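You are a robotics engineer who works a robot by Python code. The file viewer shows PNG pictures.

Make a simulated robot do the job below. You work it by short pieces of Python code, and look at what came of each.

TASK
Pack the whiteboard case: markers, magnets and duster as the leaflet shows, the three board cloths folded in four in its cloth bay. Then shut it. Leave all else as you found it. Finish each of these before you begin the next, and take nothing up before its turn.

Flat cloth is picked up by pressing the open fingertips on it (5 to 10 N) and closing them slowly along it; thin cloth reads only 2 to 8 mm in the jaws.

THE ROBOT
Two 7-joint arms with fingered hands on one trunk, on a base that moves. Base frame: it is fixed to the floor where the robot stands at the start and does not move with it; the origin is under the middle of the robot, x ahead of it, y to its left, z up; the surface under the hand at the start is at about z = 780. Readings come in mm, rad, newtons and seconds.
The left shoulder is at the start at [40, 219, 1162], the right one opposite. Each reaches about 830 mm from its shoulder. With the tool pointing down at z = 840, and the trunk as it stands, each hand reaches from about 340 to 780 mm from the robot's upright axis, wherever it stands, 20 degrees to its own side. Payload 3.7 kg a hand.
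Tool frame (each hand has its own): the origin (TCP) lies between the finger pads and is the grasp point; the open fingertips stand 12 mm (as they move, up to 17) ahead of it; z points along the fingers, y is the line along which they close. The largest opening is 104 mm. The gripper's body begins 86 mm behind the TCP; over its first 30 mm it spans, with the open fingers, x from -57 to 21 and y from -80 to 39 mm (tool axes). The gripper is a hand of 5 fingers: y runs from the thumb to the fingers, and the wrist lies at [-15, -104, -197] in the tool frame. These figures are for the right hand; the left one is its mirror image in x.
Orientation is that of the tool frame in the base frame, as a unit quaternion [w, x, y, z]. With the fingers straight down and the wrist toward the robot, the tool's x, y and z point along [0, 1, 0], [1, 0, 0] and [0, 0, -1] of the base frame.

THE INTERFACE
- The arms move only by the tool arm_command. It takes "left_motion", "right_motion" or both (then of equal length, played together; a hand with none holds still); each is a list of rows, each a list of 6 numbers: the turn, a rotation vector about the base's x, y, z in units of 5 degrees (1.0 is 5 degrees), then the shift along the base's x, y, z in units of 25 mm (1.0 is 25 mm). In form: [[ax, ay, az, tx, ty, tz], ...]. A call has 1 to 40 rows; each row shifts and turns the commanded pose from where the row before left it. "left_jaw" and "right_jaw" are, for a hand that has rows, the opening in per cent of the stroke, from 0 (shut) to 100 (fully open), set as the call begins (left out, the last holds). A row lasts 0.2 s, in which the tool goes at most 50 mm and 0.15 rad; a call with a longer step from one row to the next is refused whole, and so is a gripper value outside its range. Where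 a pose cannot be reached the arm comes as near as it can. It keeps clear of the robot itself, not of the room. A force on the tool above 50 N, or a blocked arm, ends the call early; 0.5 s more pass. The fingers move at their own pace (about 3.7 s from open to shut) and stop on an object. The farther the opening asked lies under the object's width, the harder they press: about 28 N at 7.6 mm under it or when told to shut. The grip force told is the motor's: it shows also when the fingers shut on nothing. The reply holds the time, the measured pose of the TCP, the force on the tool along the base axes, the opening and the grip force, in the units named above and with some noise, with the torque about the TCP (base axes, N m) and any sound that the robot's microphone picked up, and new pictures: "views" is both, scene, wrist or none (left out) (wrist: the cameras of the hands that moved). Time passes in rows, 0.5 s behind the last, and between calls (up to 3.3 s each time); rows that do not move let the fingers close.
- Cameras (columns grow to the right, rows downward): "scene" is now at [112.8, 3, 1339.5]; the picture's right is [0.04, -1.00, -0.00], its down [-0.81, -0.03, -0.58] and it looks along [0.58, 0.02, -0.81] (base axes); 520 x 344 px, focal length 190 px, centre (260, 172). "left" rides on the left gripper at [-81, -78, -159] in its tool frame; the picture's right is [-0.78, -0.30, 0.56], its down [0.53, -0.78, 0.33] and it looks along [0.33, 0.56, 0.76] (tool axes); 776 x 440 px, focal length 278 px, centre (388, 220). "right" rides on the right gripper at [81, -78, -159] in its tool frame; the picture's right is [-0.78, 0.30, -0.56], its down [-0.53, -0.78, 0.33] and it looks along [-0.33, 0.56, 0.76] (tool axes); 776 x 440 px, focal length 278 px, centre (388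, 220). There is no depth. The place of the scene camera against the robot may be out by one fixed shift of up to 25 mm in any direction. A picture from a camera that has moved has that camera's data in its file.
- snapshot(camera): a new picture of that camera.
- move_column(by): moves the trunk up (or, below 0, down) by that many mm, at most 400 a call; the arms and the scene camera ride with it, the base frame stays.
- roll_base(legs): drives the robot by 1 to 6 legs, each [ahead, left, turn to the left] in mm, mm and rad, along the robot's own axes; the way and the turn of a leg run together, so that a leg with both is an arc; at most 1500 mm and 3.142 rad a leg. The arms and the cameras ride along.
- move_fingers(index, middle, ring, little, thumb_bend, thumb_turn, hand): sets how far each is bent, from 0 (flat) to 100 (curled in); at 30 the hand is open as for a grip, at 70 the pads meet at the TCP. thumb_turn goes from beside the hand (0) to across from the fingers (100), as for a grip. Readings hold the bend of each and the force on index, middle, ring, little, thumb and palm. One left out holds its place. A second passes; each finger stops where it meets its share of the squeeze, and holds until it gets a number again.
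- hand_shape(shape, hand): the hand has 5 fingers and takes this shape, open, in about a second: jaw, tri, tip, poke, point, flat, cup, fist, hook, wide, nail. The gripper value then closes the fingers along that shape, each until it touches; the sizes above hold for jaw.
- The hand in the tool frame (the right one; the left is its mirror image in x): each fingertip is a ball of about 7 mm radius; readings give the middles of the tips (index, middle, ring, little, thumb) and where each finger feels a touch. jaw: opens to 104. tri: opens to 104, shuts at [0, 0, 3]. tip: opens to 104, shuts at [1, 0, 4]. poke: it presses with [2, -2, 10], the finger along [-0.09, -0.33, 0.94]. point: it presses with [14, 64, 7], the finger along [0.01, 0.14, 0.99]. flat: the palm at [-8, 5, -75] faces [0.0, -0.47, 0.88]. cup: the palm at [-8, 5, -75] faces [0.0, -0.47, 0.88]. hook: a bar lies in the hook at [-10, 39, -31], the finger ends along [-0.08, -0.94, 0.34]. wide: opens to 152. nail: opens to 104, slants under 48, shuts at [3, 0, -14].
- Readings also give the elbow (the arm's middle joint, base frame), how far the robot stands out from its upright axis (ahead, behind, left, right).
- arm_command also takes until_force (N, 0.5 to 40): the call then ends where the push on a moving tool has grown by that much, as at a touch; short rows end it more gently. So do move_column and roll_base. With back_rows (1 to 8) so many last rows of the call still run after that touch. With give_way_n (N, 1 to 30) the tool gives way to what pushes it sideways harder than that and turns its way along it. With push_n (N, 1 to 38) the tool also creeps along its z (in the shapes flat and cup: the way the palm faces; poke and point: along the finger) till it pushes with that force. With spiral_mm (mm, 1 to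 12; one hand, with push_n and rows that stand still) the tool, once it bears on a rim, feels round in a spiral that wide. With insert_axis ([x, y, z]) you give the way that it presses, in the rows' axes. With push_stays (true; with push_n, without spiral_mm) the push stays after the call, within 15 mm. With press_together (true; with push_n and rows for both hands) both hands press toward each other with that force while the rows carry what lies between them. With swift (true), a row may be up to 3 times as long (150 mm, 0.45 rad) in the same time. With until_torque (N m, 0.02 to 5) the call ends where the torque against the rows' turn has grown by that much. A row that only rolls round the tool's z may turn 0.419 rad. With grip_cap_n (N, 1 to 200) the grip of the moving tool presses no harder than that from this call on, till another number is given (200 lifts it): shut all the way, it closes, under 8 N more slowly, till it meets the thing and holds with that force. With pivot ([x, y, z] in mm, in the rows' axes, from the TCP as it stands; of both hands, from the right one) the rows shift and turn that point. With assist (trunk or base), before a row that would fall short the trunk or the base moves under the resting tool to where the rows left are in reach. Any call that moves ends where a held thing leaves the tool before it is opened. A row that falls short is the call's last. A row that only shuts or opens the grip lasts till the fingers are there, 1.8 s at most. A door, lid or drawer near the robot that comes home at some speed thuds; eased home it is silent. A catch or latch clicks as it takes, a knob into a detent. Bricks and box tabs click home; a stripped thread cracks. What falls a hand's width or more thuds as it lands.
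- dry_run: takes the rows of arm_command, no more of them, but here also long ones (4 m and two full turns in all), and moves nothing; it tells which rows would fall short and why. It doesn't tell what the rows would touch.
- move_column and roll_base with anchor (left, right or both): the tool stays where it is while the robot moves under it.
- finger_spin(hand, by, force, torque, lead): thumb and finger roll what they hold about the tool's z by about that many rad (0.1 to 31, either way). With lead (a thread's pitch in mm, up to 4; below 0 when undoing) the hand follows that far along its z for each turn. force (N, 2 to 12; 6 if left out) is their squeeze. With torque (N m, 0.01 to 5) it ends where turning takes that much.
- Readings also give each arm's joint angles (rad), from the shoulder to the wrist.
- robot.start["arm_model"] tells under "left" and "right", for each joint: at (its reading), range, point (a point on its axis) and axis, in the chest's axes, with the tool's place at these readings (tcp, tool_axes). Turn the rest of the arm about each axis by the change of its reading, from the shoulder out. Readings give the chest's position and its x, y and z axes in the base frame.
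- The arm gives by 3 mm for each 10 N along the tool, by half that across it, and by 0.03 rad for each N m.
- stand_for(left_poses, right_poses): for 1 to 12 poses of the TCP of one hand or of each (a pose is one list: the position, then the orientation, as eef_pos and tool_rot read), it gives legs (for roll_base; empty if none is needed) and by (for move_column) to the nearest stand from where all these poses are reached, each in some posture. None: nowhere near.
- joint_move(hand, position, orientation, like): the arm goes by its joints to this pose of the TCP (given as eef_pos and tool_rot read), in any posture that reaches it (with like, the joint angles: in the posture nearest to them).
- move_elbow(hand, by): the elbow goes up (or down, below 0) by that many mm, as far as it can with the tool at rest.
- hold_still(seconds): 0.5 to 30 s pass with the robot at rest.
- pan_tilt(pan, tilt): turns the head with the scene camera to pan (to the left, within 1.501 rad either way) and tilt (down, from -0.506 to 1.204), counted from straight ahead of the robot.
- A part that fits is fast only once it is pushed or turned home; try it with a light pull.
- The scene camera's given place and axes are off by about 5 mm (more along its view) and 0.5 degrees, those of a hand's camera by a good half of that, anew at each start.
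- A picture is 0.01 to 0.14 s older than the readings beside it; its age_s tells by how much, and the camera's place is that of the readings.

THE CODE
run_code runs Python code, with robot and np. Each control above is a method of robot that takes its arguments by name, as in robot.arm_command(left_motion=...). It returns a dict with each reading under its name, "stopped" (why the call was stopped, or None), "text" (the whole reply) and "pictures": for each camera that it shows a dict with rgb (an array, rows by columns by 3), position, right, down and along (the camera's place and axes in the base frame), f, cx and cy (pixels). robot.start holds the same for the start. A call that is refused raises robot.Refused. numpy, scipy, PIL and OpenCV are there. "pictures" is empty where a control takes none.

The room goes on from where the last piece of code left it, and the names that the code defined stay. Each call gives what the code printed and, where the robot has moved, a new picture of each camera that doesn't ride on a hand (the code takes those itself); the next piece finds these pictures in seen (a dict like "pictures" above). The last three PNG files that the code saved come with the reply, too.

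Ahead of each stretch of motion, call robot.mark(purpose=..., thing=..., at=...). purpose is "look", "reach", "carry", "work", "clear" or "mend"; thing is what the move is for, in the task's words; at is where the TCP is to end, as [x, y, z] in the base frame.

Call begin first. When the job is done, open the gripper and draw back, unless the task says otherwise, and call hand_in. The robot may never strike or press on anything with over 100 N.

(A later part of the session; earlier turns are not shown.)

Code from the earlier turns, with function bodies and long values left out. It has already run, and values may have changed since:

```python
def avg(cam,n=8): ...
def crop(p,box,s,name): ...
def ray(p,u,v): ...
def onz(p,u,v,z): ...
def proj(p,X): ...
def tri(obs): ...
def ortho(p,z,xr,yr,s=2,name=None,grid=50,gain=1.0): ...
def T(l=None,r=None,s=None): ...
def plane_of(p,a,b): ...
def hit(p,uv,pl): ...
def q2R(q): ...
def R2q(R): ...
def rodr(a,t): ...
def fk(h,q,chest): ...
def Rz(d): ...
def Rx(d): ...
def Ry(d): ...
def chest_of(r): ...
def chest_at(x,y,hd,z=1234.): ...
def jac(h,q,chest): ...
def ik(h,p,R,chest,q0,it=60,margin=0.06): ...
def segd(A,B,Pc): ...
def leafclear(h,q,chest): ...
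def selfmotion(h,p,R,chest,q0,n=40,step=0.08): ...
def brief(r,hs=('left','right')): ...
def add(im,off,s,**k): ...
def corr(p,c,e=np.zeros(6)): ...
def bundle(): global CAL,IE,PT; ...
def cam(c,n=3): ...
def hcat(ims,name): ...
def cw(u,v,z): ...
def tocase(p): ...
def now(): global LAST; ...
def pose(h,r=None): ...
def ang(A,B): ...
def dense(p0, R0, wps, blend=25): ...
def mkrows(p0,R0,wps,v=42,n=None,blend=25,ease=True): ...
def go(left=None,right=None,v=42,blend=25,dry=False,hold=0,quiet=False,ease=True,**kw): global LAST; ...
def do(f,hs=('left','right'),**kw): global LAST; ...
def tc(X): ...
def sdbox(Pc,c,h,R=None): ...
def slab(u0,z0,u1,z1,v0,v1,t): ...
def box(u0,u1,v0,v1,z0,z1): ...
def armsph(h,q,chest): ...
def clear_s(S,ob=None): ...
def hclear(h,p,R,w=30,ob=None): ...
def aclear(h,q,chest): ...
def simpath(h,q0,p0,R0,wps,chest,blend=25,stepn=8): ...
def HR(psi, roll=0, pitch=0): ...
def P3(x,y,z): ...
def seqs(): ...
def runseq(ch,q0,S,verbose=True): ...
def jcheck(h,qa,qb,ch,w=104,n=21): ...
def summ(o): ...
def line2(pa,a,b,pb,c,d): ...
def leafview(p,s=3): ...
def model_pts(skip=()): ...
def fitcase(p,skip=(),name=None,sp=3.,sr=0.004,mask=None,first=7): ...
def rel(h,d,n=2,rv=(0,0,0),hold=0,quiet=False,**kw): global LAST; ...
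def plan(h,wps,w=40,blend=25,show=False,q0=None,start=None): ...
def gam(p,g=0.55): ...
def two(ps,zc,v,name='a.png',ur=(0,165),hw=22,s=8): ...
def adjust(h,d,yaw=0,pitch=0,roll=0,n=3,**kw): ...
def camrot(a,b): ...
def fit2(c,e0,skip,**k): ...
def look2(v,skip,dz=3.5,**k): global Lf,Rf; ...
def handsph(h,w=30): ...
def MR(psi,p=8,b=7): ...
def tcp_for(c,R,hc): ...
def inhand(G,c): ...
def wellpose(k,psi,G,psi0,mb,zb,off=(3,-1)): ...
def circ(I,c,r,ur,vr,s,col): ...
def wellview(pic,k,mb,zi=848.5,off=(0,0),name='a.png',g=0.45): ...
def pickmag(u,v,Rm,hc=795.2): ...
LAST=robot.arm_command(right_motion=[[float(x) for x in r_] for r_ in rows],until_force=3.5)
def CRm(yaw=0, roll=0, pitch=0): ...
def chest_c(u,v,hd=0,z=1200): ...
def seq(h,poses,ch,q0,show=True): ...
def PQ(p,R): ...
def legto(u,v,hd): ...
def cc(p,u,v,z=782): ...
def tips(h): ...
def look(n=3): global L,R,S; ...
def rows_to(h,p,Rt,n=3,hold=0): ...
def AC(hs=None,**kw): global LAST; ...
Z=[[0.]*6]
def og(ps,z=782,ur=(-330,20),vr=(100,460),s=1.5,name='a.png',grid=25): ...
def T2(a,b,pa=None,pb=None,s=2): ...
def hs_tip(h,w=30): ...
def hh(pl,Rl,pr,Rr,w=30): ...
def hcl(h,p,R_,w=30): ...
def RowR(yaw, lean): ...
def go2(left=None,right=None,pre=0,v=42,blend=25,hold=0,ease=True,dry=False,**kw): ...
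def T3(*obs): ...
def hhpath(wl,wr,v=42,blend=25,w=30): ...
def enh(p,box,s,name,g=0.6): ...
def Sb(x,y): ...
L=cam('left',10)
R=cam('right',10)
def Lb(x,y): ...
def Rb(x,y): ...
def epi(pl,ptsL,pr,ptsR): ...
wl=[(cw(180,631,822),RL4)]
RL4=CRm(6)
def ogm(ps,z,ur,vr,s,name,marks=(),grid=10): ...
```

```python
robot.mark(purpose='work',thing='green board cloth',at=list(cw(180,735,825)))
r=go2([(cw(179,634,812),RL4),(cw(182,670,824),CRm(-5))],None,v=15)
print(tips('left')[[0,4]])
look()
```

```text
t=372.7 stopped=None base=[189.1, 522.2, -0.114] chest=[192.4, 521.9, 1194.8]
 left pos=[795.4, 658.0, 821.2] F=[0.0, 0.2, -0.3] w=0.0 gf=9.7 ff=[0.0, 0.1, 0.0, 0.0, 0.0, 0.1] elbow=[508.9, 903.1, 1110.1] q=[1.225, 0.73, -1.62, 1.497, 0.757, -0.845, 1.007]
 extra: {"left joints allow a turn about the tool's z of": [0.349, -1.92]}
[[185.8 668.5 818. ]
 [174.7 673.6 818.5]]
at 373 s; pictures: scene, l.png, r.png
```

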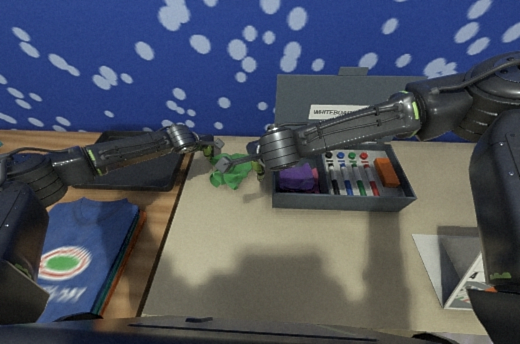

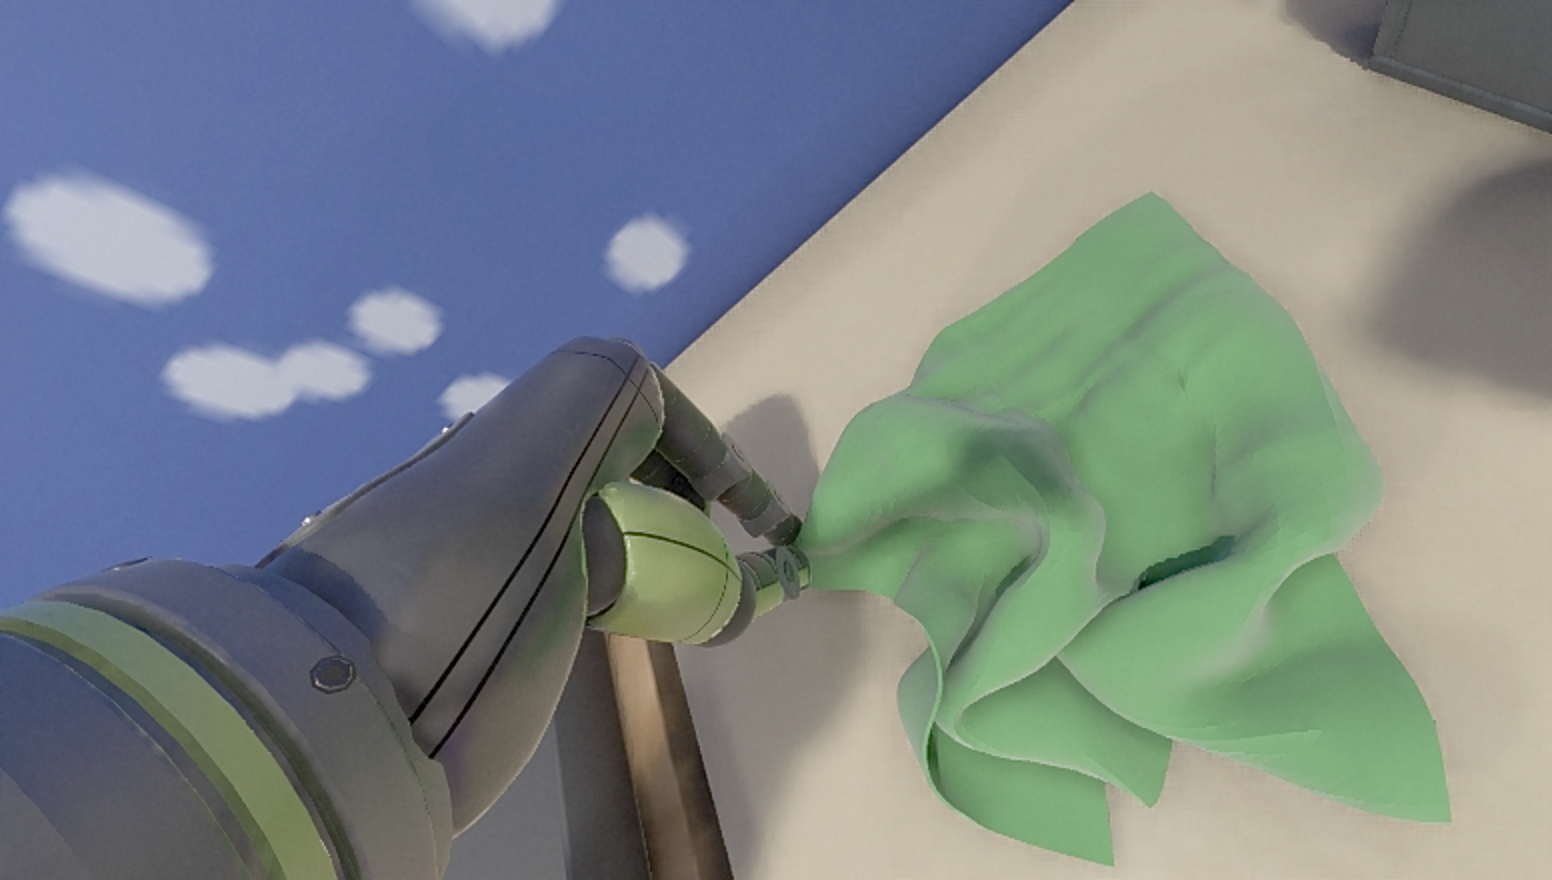

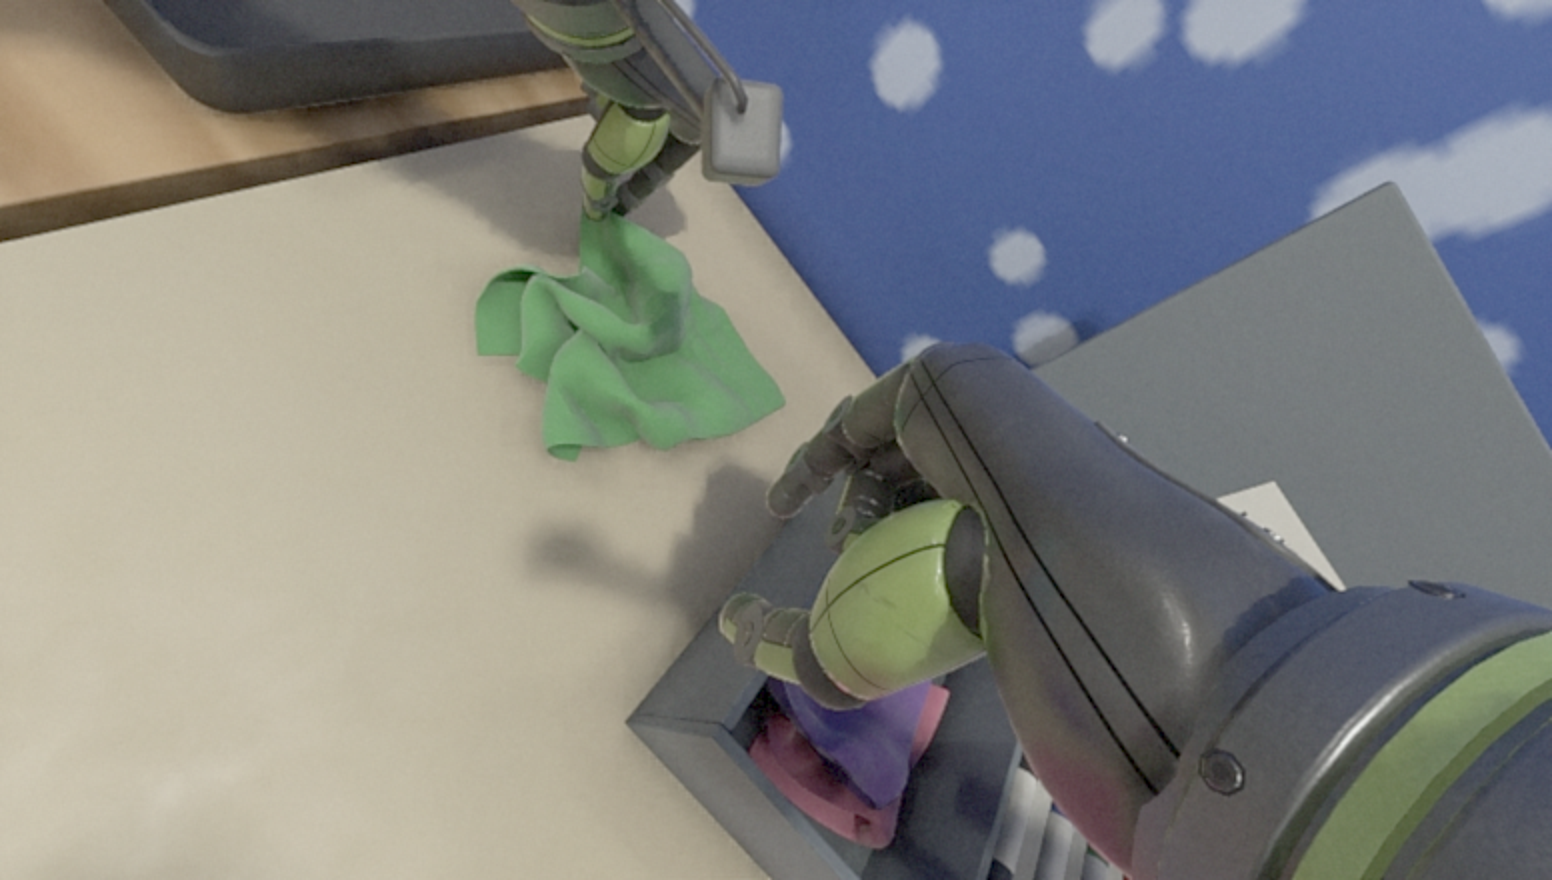

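```python
wl=[(cw(180,728,820),CRm(-25))]
wr=[(cw(70,490,935),CRm(28)),(cw(160,520,885),CRm(32))]
plan('left',wl);plan('right',wr);c=hhpath(wl,wr,v=25);print(c)
if min(c)>15:
    r=go2(wl,wr,v=25)
    print(tips('left')[[0,4]])
    look()
    og([L,R],782,(30,290),(450,760),2.4,'a.png')
```

```text
left fail 0 arm (190.8, 'wallB', 17) hand (102.8, 'wallB', 15) @0/13 lim 0.87 j3 jump 0.09 min|q6| 0.56 q [1.28, 0.85, -1.69, 1.36, 1.31, -0.56, 0.21] elbow [ 493.  934. 1127.]
right fail 0 arm (123.5, 'lid', 19) hand (62.2, 'lwall', 13) @9/17 lim 0.51 j4 jump 0.05 min|q6| 0.68 q [1.6, 0.16, -2.01, 1.35, 1.14, -0.68, 0.95] elbow [ 515.  231. 1197.]
[55.4, 62.5, 71.6, 84.0, 100.0, 98.2, 95.7, 95.5]
t=375.2 stopped=None base=[189.1, 522.2, -0.114] chest=[193.0, 522.5, 1194.1]
 left pos=[800.6, 715.5, 820.1] F=[0.0, 0.1, -0.2] w=0.0 gf=10.4 ff=[0.0, 0.1, 0.0, 0.1, 0.0, 0.0] elbow=[491.1, 934.9, 1130.0] q=[1.29, 0.855, -1.709, 1.377, 1.306, -0.555, 0.215]
 right pos=[756.7, 510.4, 885.3] F=[-0.3, -0.5, 0.1] w=30.4 gf=0.1 ff=[0.0, 0.0, 0.0, 0.0, 0.0, 0.0] elbow=[513.0, 226.0, 1196.0] q=[1.599, 0.175, -1.988, 1.365, 1.129, -0.7, 0.949]
 extra: {"left joints allow a turn about the tool's z of": [0.0, 0.0], "right joints allow a turn about the tool's z of": [1.571, -0.175]}
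[[183.4 724.9 816.9]
 [174.7 733.5 817.4]]
at 375 s; pictures: scene, l.png, r.png, a.png
```

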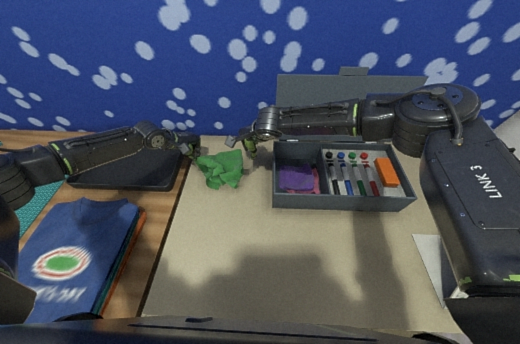

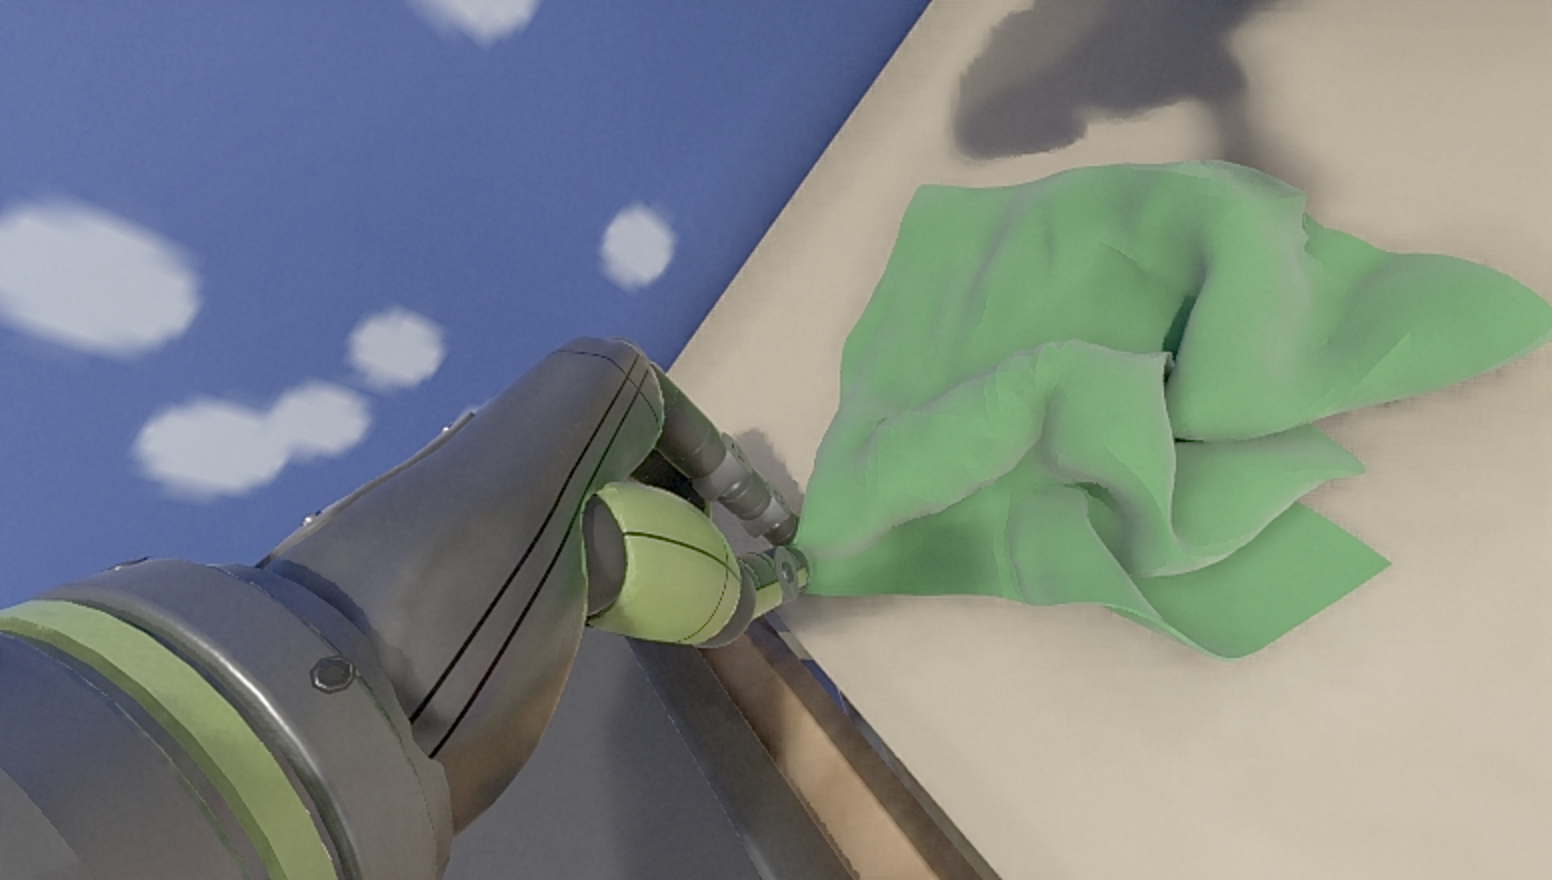

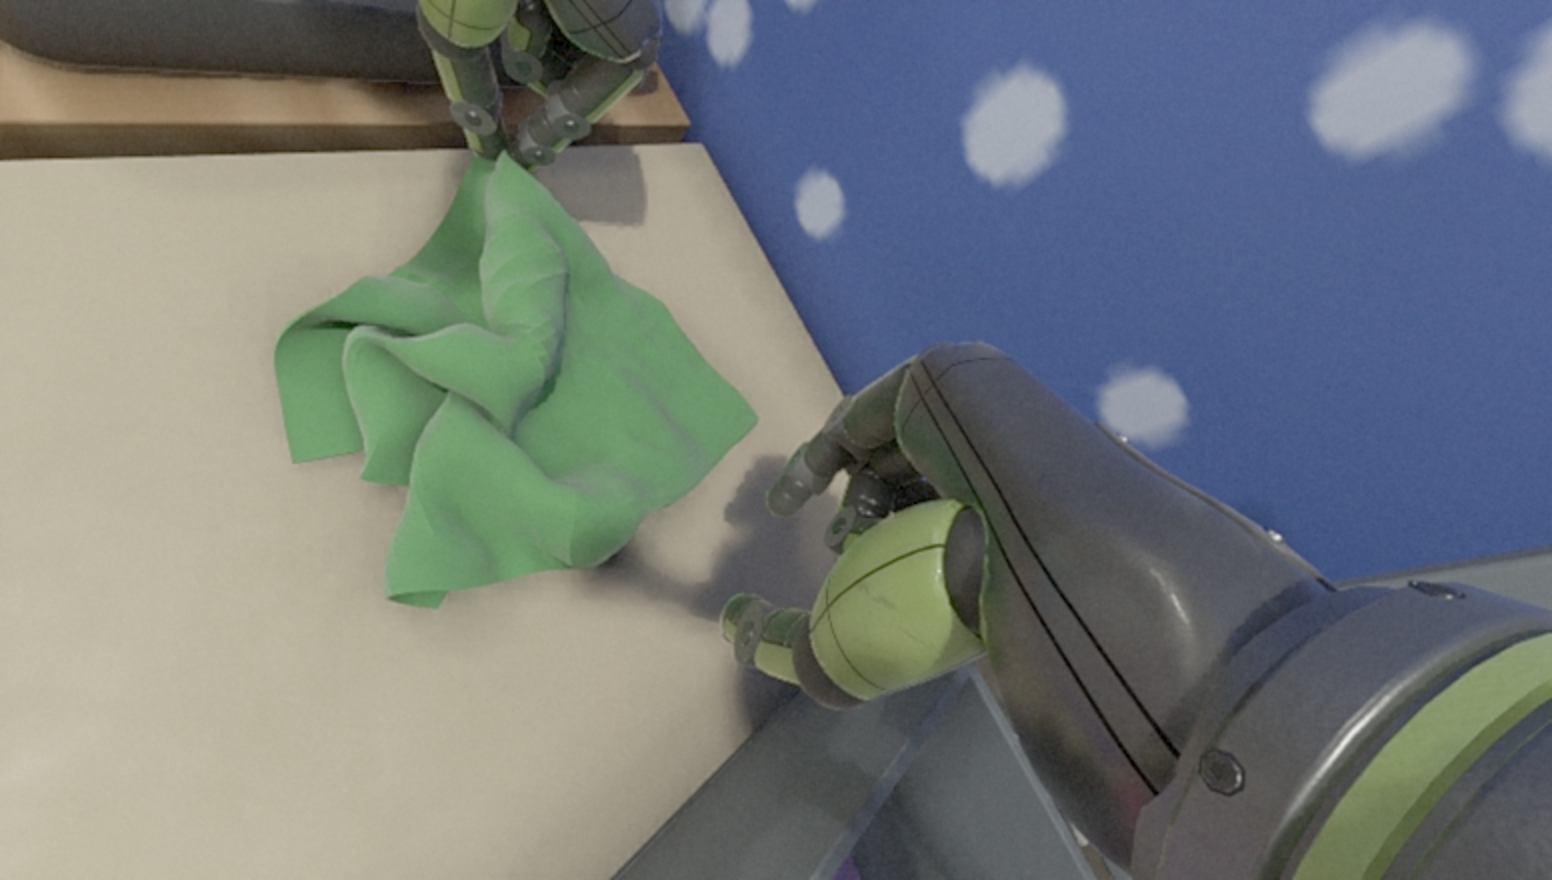

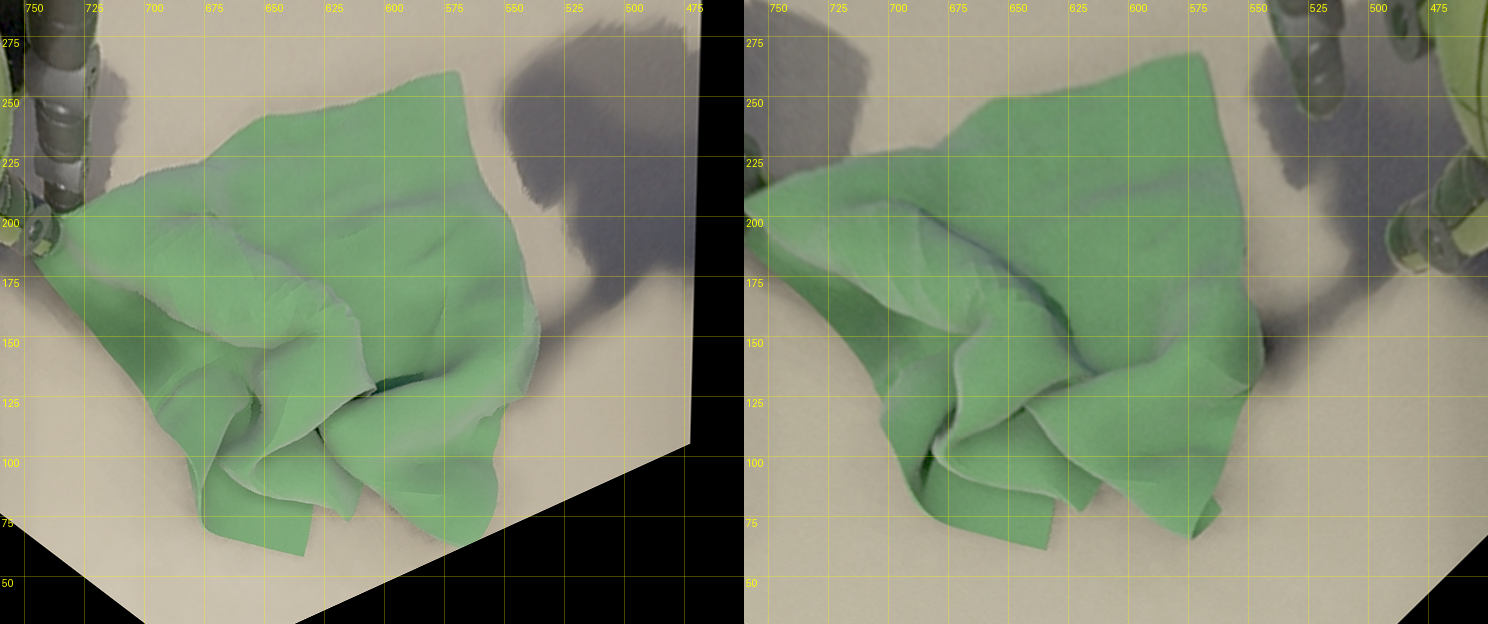

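```python
L=cam('left',10);R=cam('right',10)
enh(L,(400,70,560,290),5,'b.png',g=1.0); enh(R,(230,70,400,300),5,'c.png',g=1.0)
enh(L,(520,190,720,350),6,'a.png',g=1.0)
print(cc(L,918/2,185/2,781),cc(R,758/2,420/2,781),cc(L,1390/2,563/2,781),cc(R,293/2,463/2,781))
Lg3,Rg3=L,R
print({k:v for k,v in LAST.items() if 'stand' in k or 'ahead' in k})
```

```text
[262.6 568.9 781. ] [268.  569.5 781. ] [ 58.5 633.5 781. ] [ 61.  634.8 781. ]
{'stands out': [640.0, 320.0, 520.0, 330.0]}
at 375 s; pictures: b.png, c.png, a.png
```

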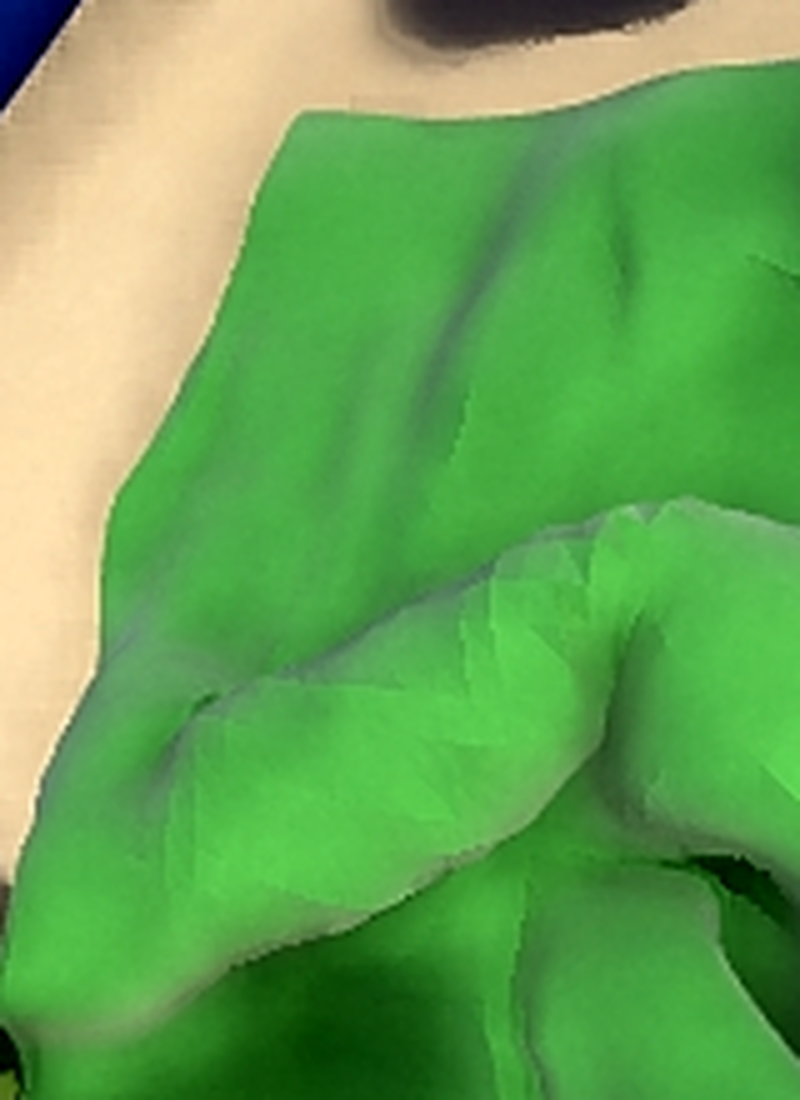

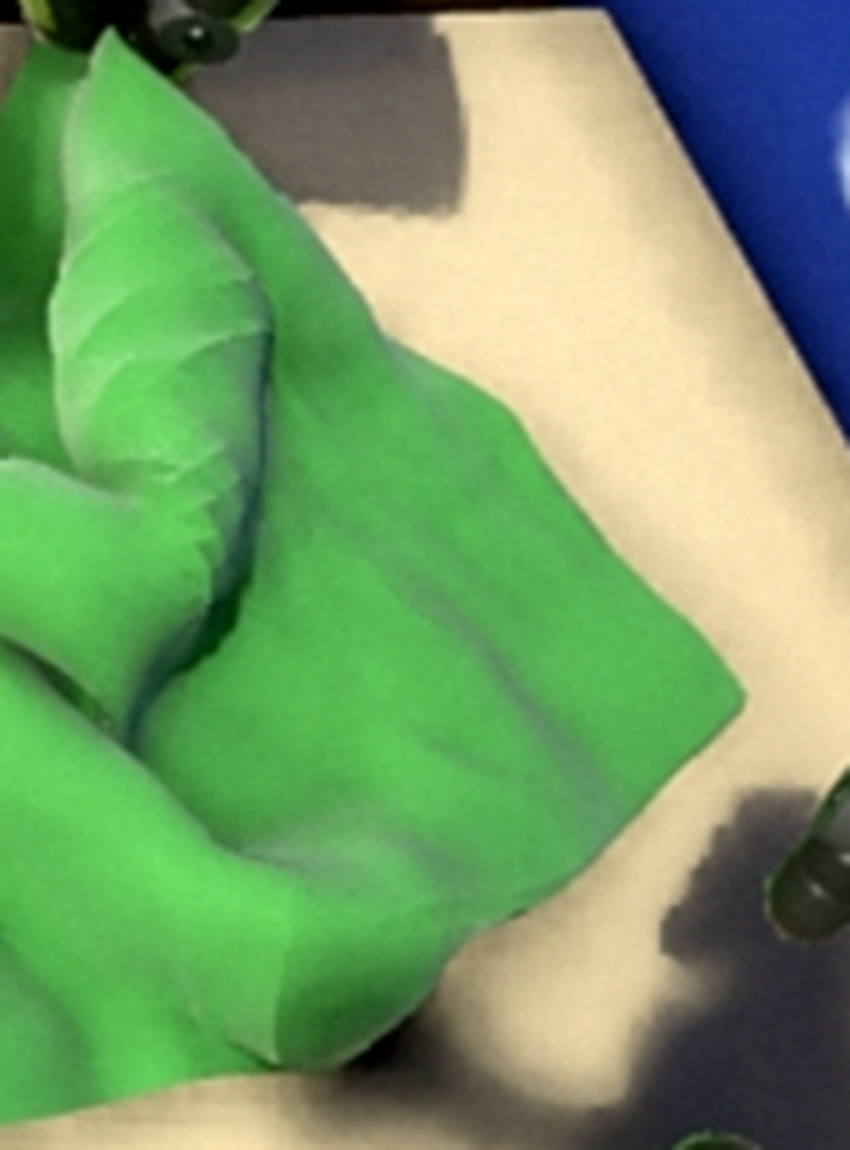

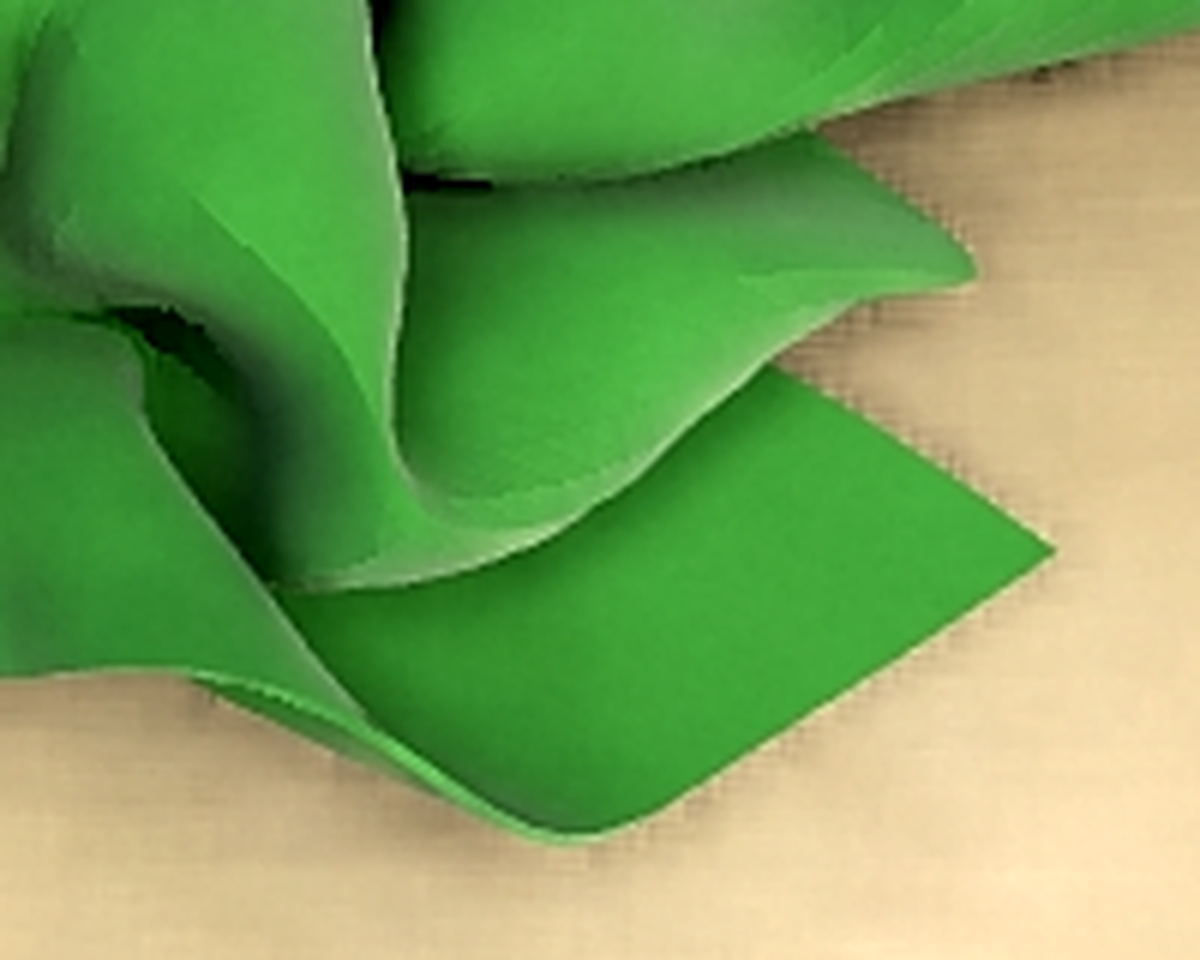

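```python
RR3=CRm(74)
for yl in(-25,-35,-45,-60):
    print(yl,[hh(pose('left')[0],CRm(yl),cw(74,661,z),RR3,35)[0] for z in(792,820,850)],hh(pose('left')[0],CRm(yl),cw(85,620,860),CRm(65),35)[0])
wr=[(cw(95,590,870),CRm(60)),(cw(74,655,835),RR3),(cw(74,661,818),RR3)]
plan('right',wr,show=4)
wl=[(pose('left')[0],CRm(-45))]
plan('left',wl)
print(hhpath(wl,wr,v=28))
def La(x,y): return (520+x/6-0.5,190+y/6-0.5)
Rc=dict(R);Rc['position']=np.array(R['position'])+ (cw(58.5,633.5,781)-cw(61,634.8,781))
rimR=[(x/2,y/2) for x,y in [(293,463),(280,410),(274,355),(285,328),(310,315),(345,295),(365,278),(400,268)]]
for o in epi(L,[La(*p) for p in[(850,680),(700,780),(580,842),(450,790),(330,715),(200,675)]],Rc,rimR):print(o)
petR=[(x/2,y/2) for x,y in [(363,480),(366,455),(352,410),(344,365),(352,335),(380,330)]]
for o in epi(L,[La(*p) for p in[(975,278),(850,305),(700,425),(560,530),(430,580)]],Rc,petR):print('pet',o)
```

```text
-25 [40.6, 23.3, 2.8] 23.9
-35 [48.7, 38.0, 14.2] 42.8
-45 [52.3, 44.1, 29.8] 59.1
-60 [45.6, 41.0, 42.6] 73.0
right fail 0 arm (123.2, 'lid', 19) hand (64.4, 'lid', 9) @0/27 lim 0.27 j2 jump 0.08 min|q6| 0.54 q [1.35, -0.13, -1.89, 1.01, 1.65, -0.57, -0.18] elbow [ 513.  327. 1119.]
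    [757. 510. 885.] [1.6, 0.17, -1.99, 1.35, 1.14, -0.69, 0.93] (123.2, 'lid', 19) (64.4, 'lid', 9)
    [743. 530. 882.] [1.59, 0.16, -1.99, 1.37, 1.18, -0.65, 0.83] (130.1, 'lid', 19) (80.8, 'lwall', 28)
    [728. 549. 878.] [1.58, 0.14, -1.99, 1.37, 1.23, -0.6, 0.7] (136.3, 'lid', 19) (92.2, 'lwall', 11)
    [714. 568. 874.] [1.57, 0.11, -1.99, 1.36, 1.31, -0.57, 0.55] (142.1, 'lid', 19) (104.5, 'lwall', 11)
    [701. 590. 868.] [1.54, 0.07, -1.97, 1.33, 1.4, -0.54, 0.37] (147.3, 'lid', 19) (119.7, 'lwall', 11)
    [693. 621. 853.] [1.48, -0.01, -1.94, 1.23, 1.53, -0.55, 0.13] (146.6, 'lwall', 16) (139.4, 'lwall', 1)
    [688. 652. 833.] [1.38, -0.1, -1.88, 1.07, 1.64, -0.58, -0.16] (137.9, 'lwall', 15) (150.9, 'lwall', 0)
left fail 0 arm (173.8, 'wallB', 17) hand (97.4, 'wallB', 9) @12/13 lim 0.86 j3 jump 0.08 min|q6| 0.55 q [1.22, 0.81, -1.57, 1.19, 1.8, -0.67, -0.61] elbow [ 497.  926. 1113.]
[97.6, 101.3, 105.8, 96.9, 85.2, 74.0, 62.8, 53.8, 45.9, 45.0, 44.5]
([64.4, 654.7, 802.6], 0.0, 41)
([66.4, 664.9, 784.7], 0.0, 44)
([69.9, 674.9, 786.0], 0.0, 59)
([78.7, 678.1, 799.6], 0.0, 97)
([87.8, 678.8, 805.4], 0.0, 124)
([96.7, 682.2, 805.8], 0.0, 143)
pet ([73.7, 616.9, 786.5], 0.5, 0)
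pet ([78.4, 624.1, 788.9], 0.0, 36)
pet ([81.9, 632.3, 762.9], 0.0, 38)
pet ([84.6, 651.4, 780.5], 0.0, 89)
pet ([88.9, 663.5, 795.0], 0.0, 133)
at 375 s; pictures: none, as the robot has not moved
```

```python
RR3=CRm(78)
wr=[(cw(95,590,870),CRm(60)),(cw(73,656,835),RR3),(cw(73,662,816),RR3)]
wl=[(cw(180,729,820),CRm(-42))]
plan('right',wr);c=hhpath(wl,wr,v=30);print(c)
robot.mark(purpose='reach',thing='green board cloth',at=list(cw(73,662,793)))
r=go2(wl,wr,v=30,right_jaw=33)
print(tips('right')[[0,4]],tips('left')[[0,4]])
look()
ogm([L,R],782,(20,160),(580,720),5,'a.png',tips('right')[[0,4]])
```

```text
right fail 0 arm (123.2, 'lid', 19) hand (64.4, 'lid', 9) @0/30 lim 0.26 j2 jump 0.07 min|q6| 0.54 q [1.32, -0.14, -1.84, 0.96, 1.71, -0.61, -0.35] elbow [ 510.  330. 1111.]
[97.3, 100.8, 103.8, 89.6, 76.2, 64.0, 54.1, 46.5, 40.1, 42.7, 43.9]
t=377.7 stopped=None base=[189.1, 522.2, -0.114] chest=[193.0, 523.6, 1193.8]
 left pos=[799.9, 716.0, 819.3] F=[0.0, 0.2, -0.3] w=0.0 gf=10.1 ff=[0.0, 0.1, 0.1, 0.0, 0.0, 0.0] elbow=[492.9, 928.9, 1116.0] q=[1.223, 0.829, -1.581, 1.234, 1.737, -0.642, -0.49]
 right pos=[686.1, 661.8, 815.2] F=[-0.1, -0.6, 0.2] w=33.9 gf=0.1 ff=[0.1, 0.1, 0.0, 0.0, 0.0, 0.1] elbow=[505.1, 324.2, 1096.0] q=[1.258, -0.124, -1.728, 0.977, 1.573, -0.681, -0.325]
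 extra: {"left joints allow a turn about the tool's z of": [0.873, 0.0], "right joints allow a turn about the tool's z of": [0.0, -0.524]}
[[ 77.9 685.5 810.4]
 [ 67.1 637.8 811.7]] [[181.4 724.6 816.1]
 [174.8 737.  816.4]]
at 378 s; pictures: scene, l.png, r.png, a.png
```

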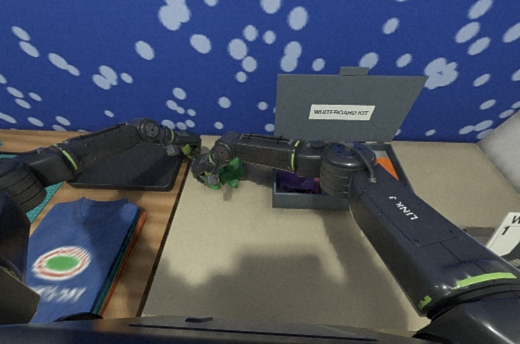

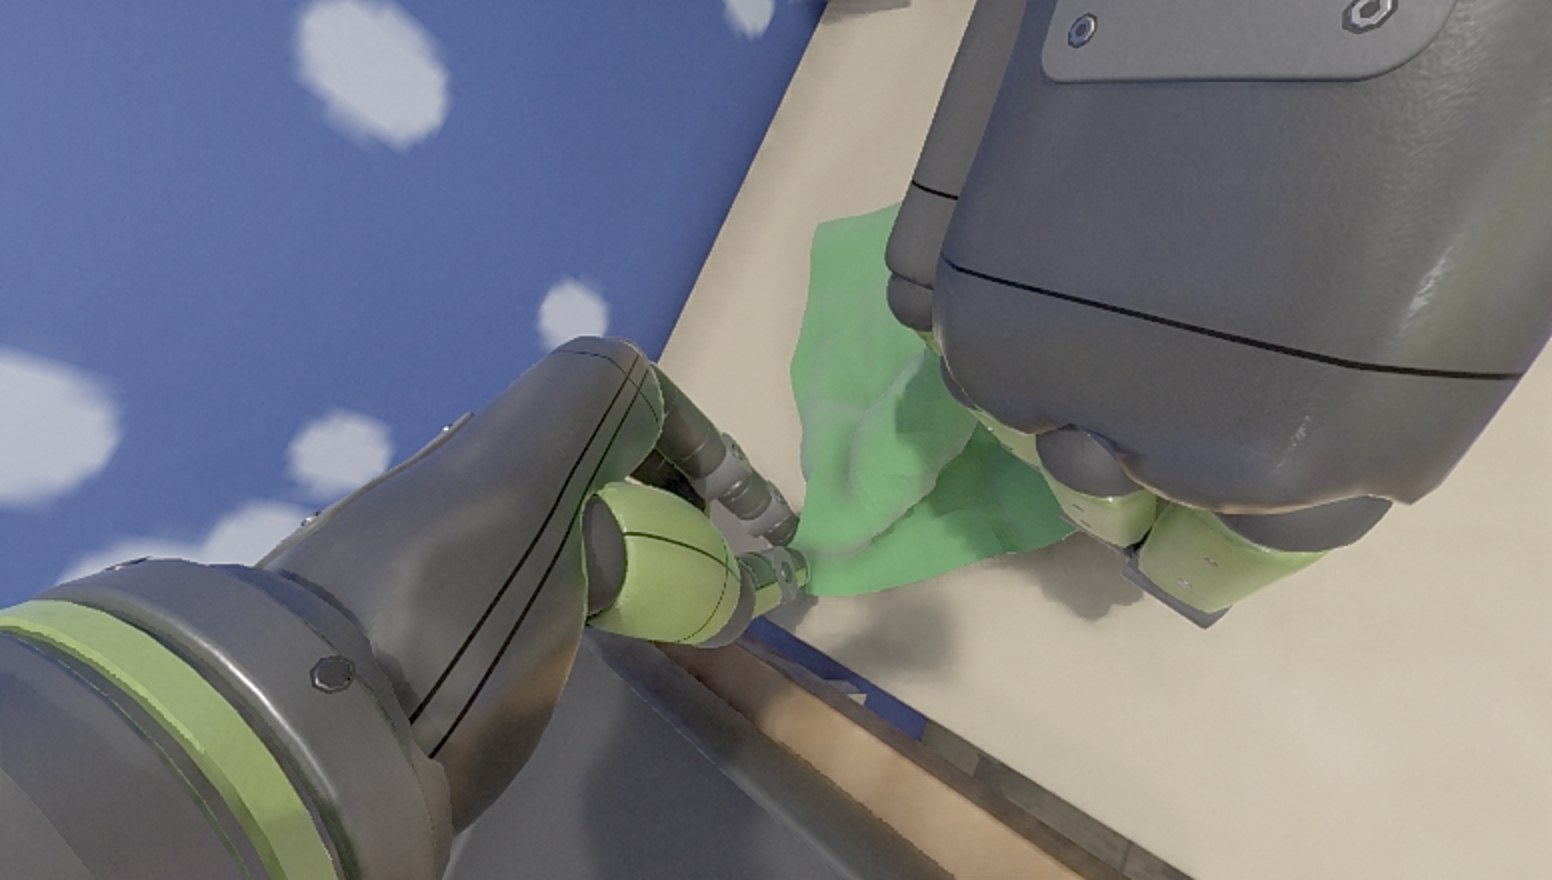

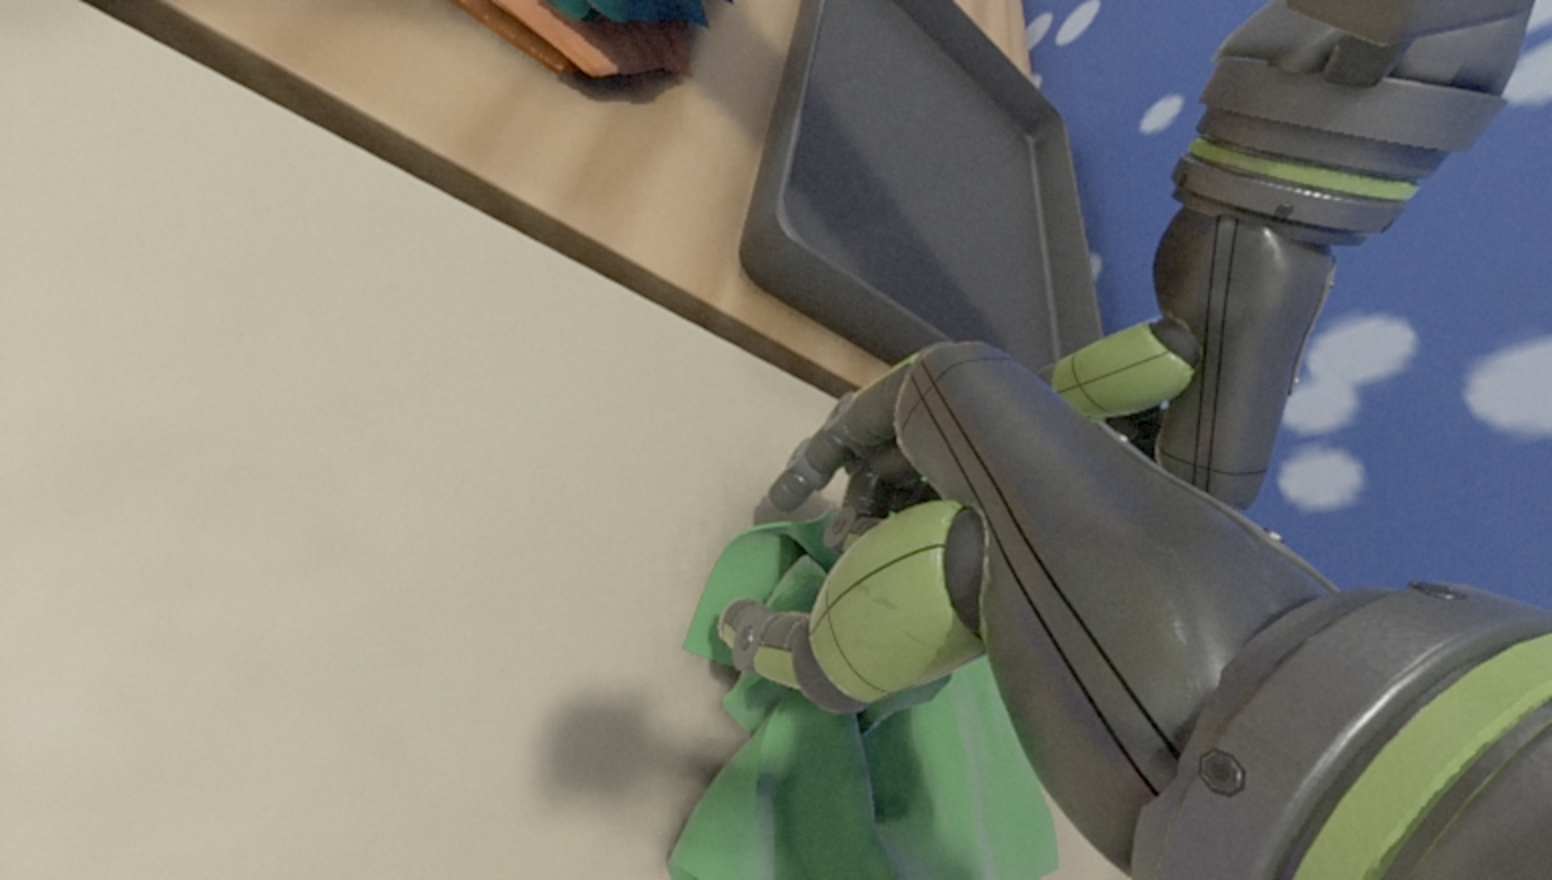

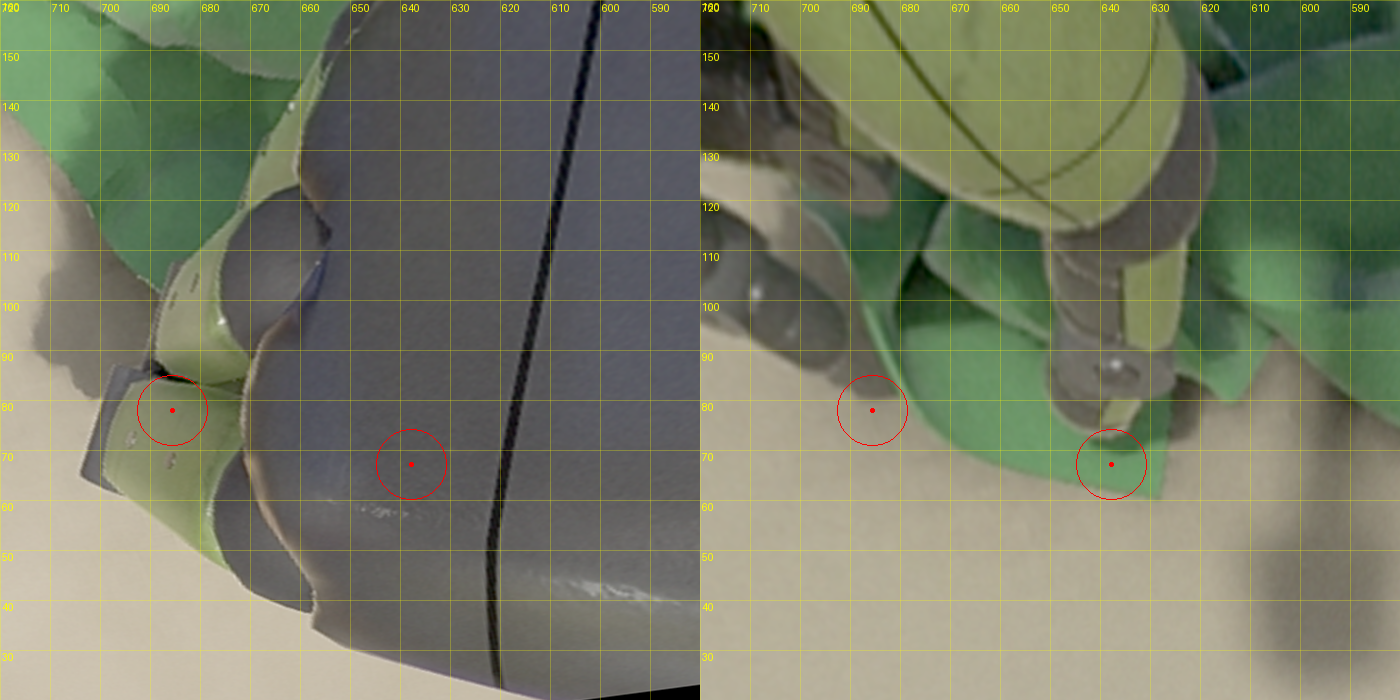

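```python
r=AC(right_motion=rows_to('right',cw(76.5,658.5,799),RR3,3,4),push_n=5)
print(tips('right')[[0,4]])
r=AC(right_motion=Z*4,push_n=5,right_jaw=1,grip_cap_n=10)
print(tips('right')[[0,4]])
look()
enh(R,(320,230,450,370),7,'c.png',g=0.8)
```

```text
t=379.3 stopped=None base=[189.1, 522.2, -0.114] chest=[192.3, 523.0, 1194.1]
 right pos=[690.4, 657.7, 792.0] F=[-0.8, -0.8, 5.0] w=34.3 gf=0.1 ff=[0.7, 0.0, 0.0, 0.1, 0.1, 0.0] elbow=[498.9, 329.0, 1079.9] q=[1.203, -0.14, -1.716, 0.902, 1.58, -0.658, -0.407]
 extra: {'left_mean force': [0.03, 0.38, -0.29], 'right_mean force': [-0.6, -0.72, 3.51], 'right_touch': [[2.6, 25.9, 11.9], None, None, None, None], "right joints allow a turn about the tool's z of": [0.0, -0.349]}
[[ 82.7 681.9 787.4]
 [ 71.8 634.2 788.3]]
t=382.6 stopped=None base=[189.2, 522.2, -0.114] chest=[192.4, 522.9, 1194.0]
 right pos=[690.7, 657.5, 791.8] F=[0.0, -1.5, 4.5] w=0.0 gf=10.1 ff=[0.0, 0.0, 0.0, 0.1, 0.1, 0.0] elbow=[497.9, 328.8, 1079.0] q=[1.201, -0.14, -1.714, 0.901, 1.58, -0.658, -0.408]
 extra: {'left_mean force': [0.04, 0.35, -0.24], 'right_mean force': [-0.35, -1.23, 4.08], "right joints allow a turn about the tool's z of": [0.0, -0.349]}
[[ 74.4 663.4 787.3]
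 [ 77.  654.5 788.4]]
at 383 s; pictures: scene, l.png, r.png, c.png
```

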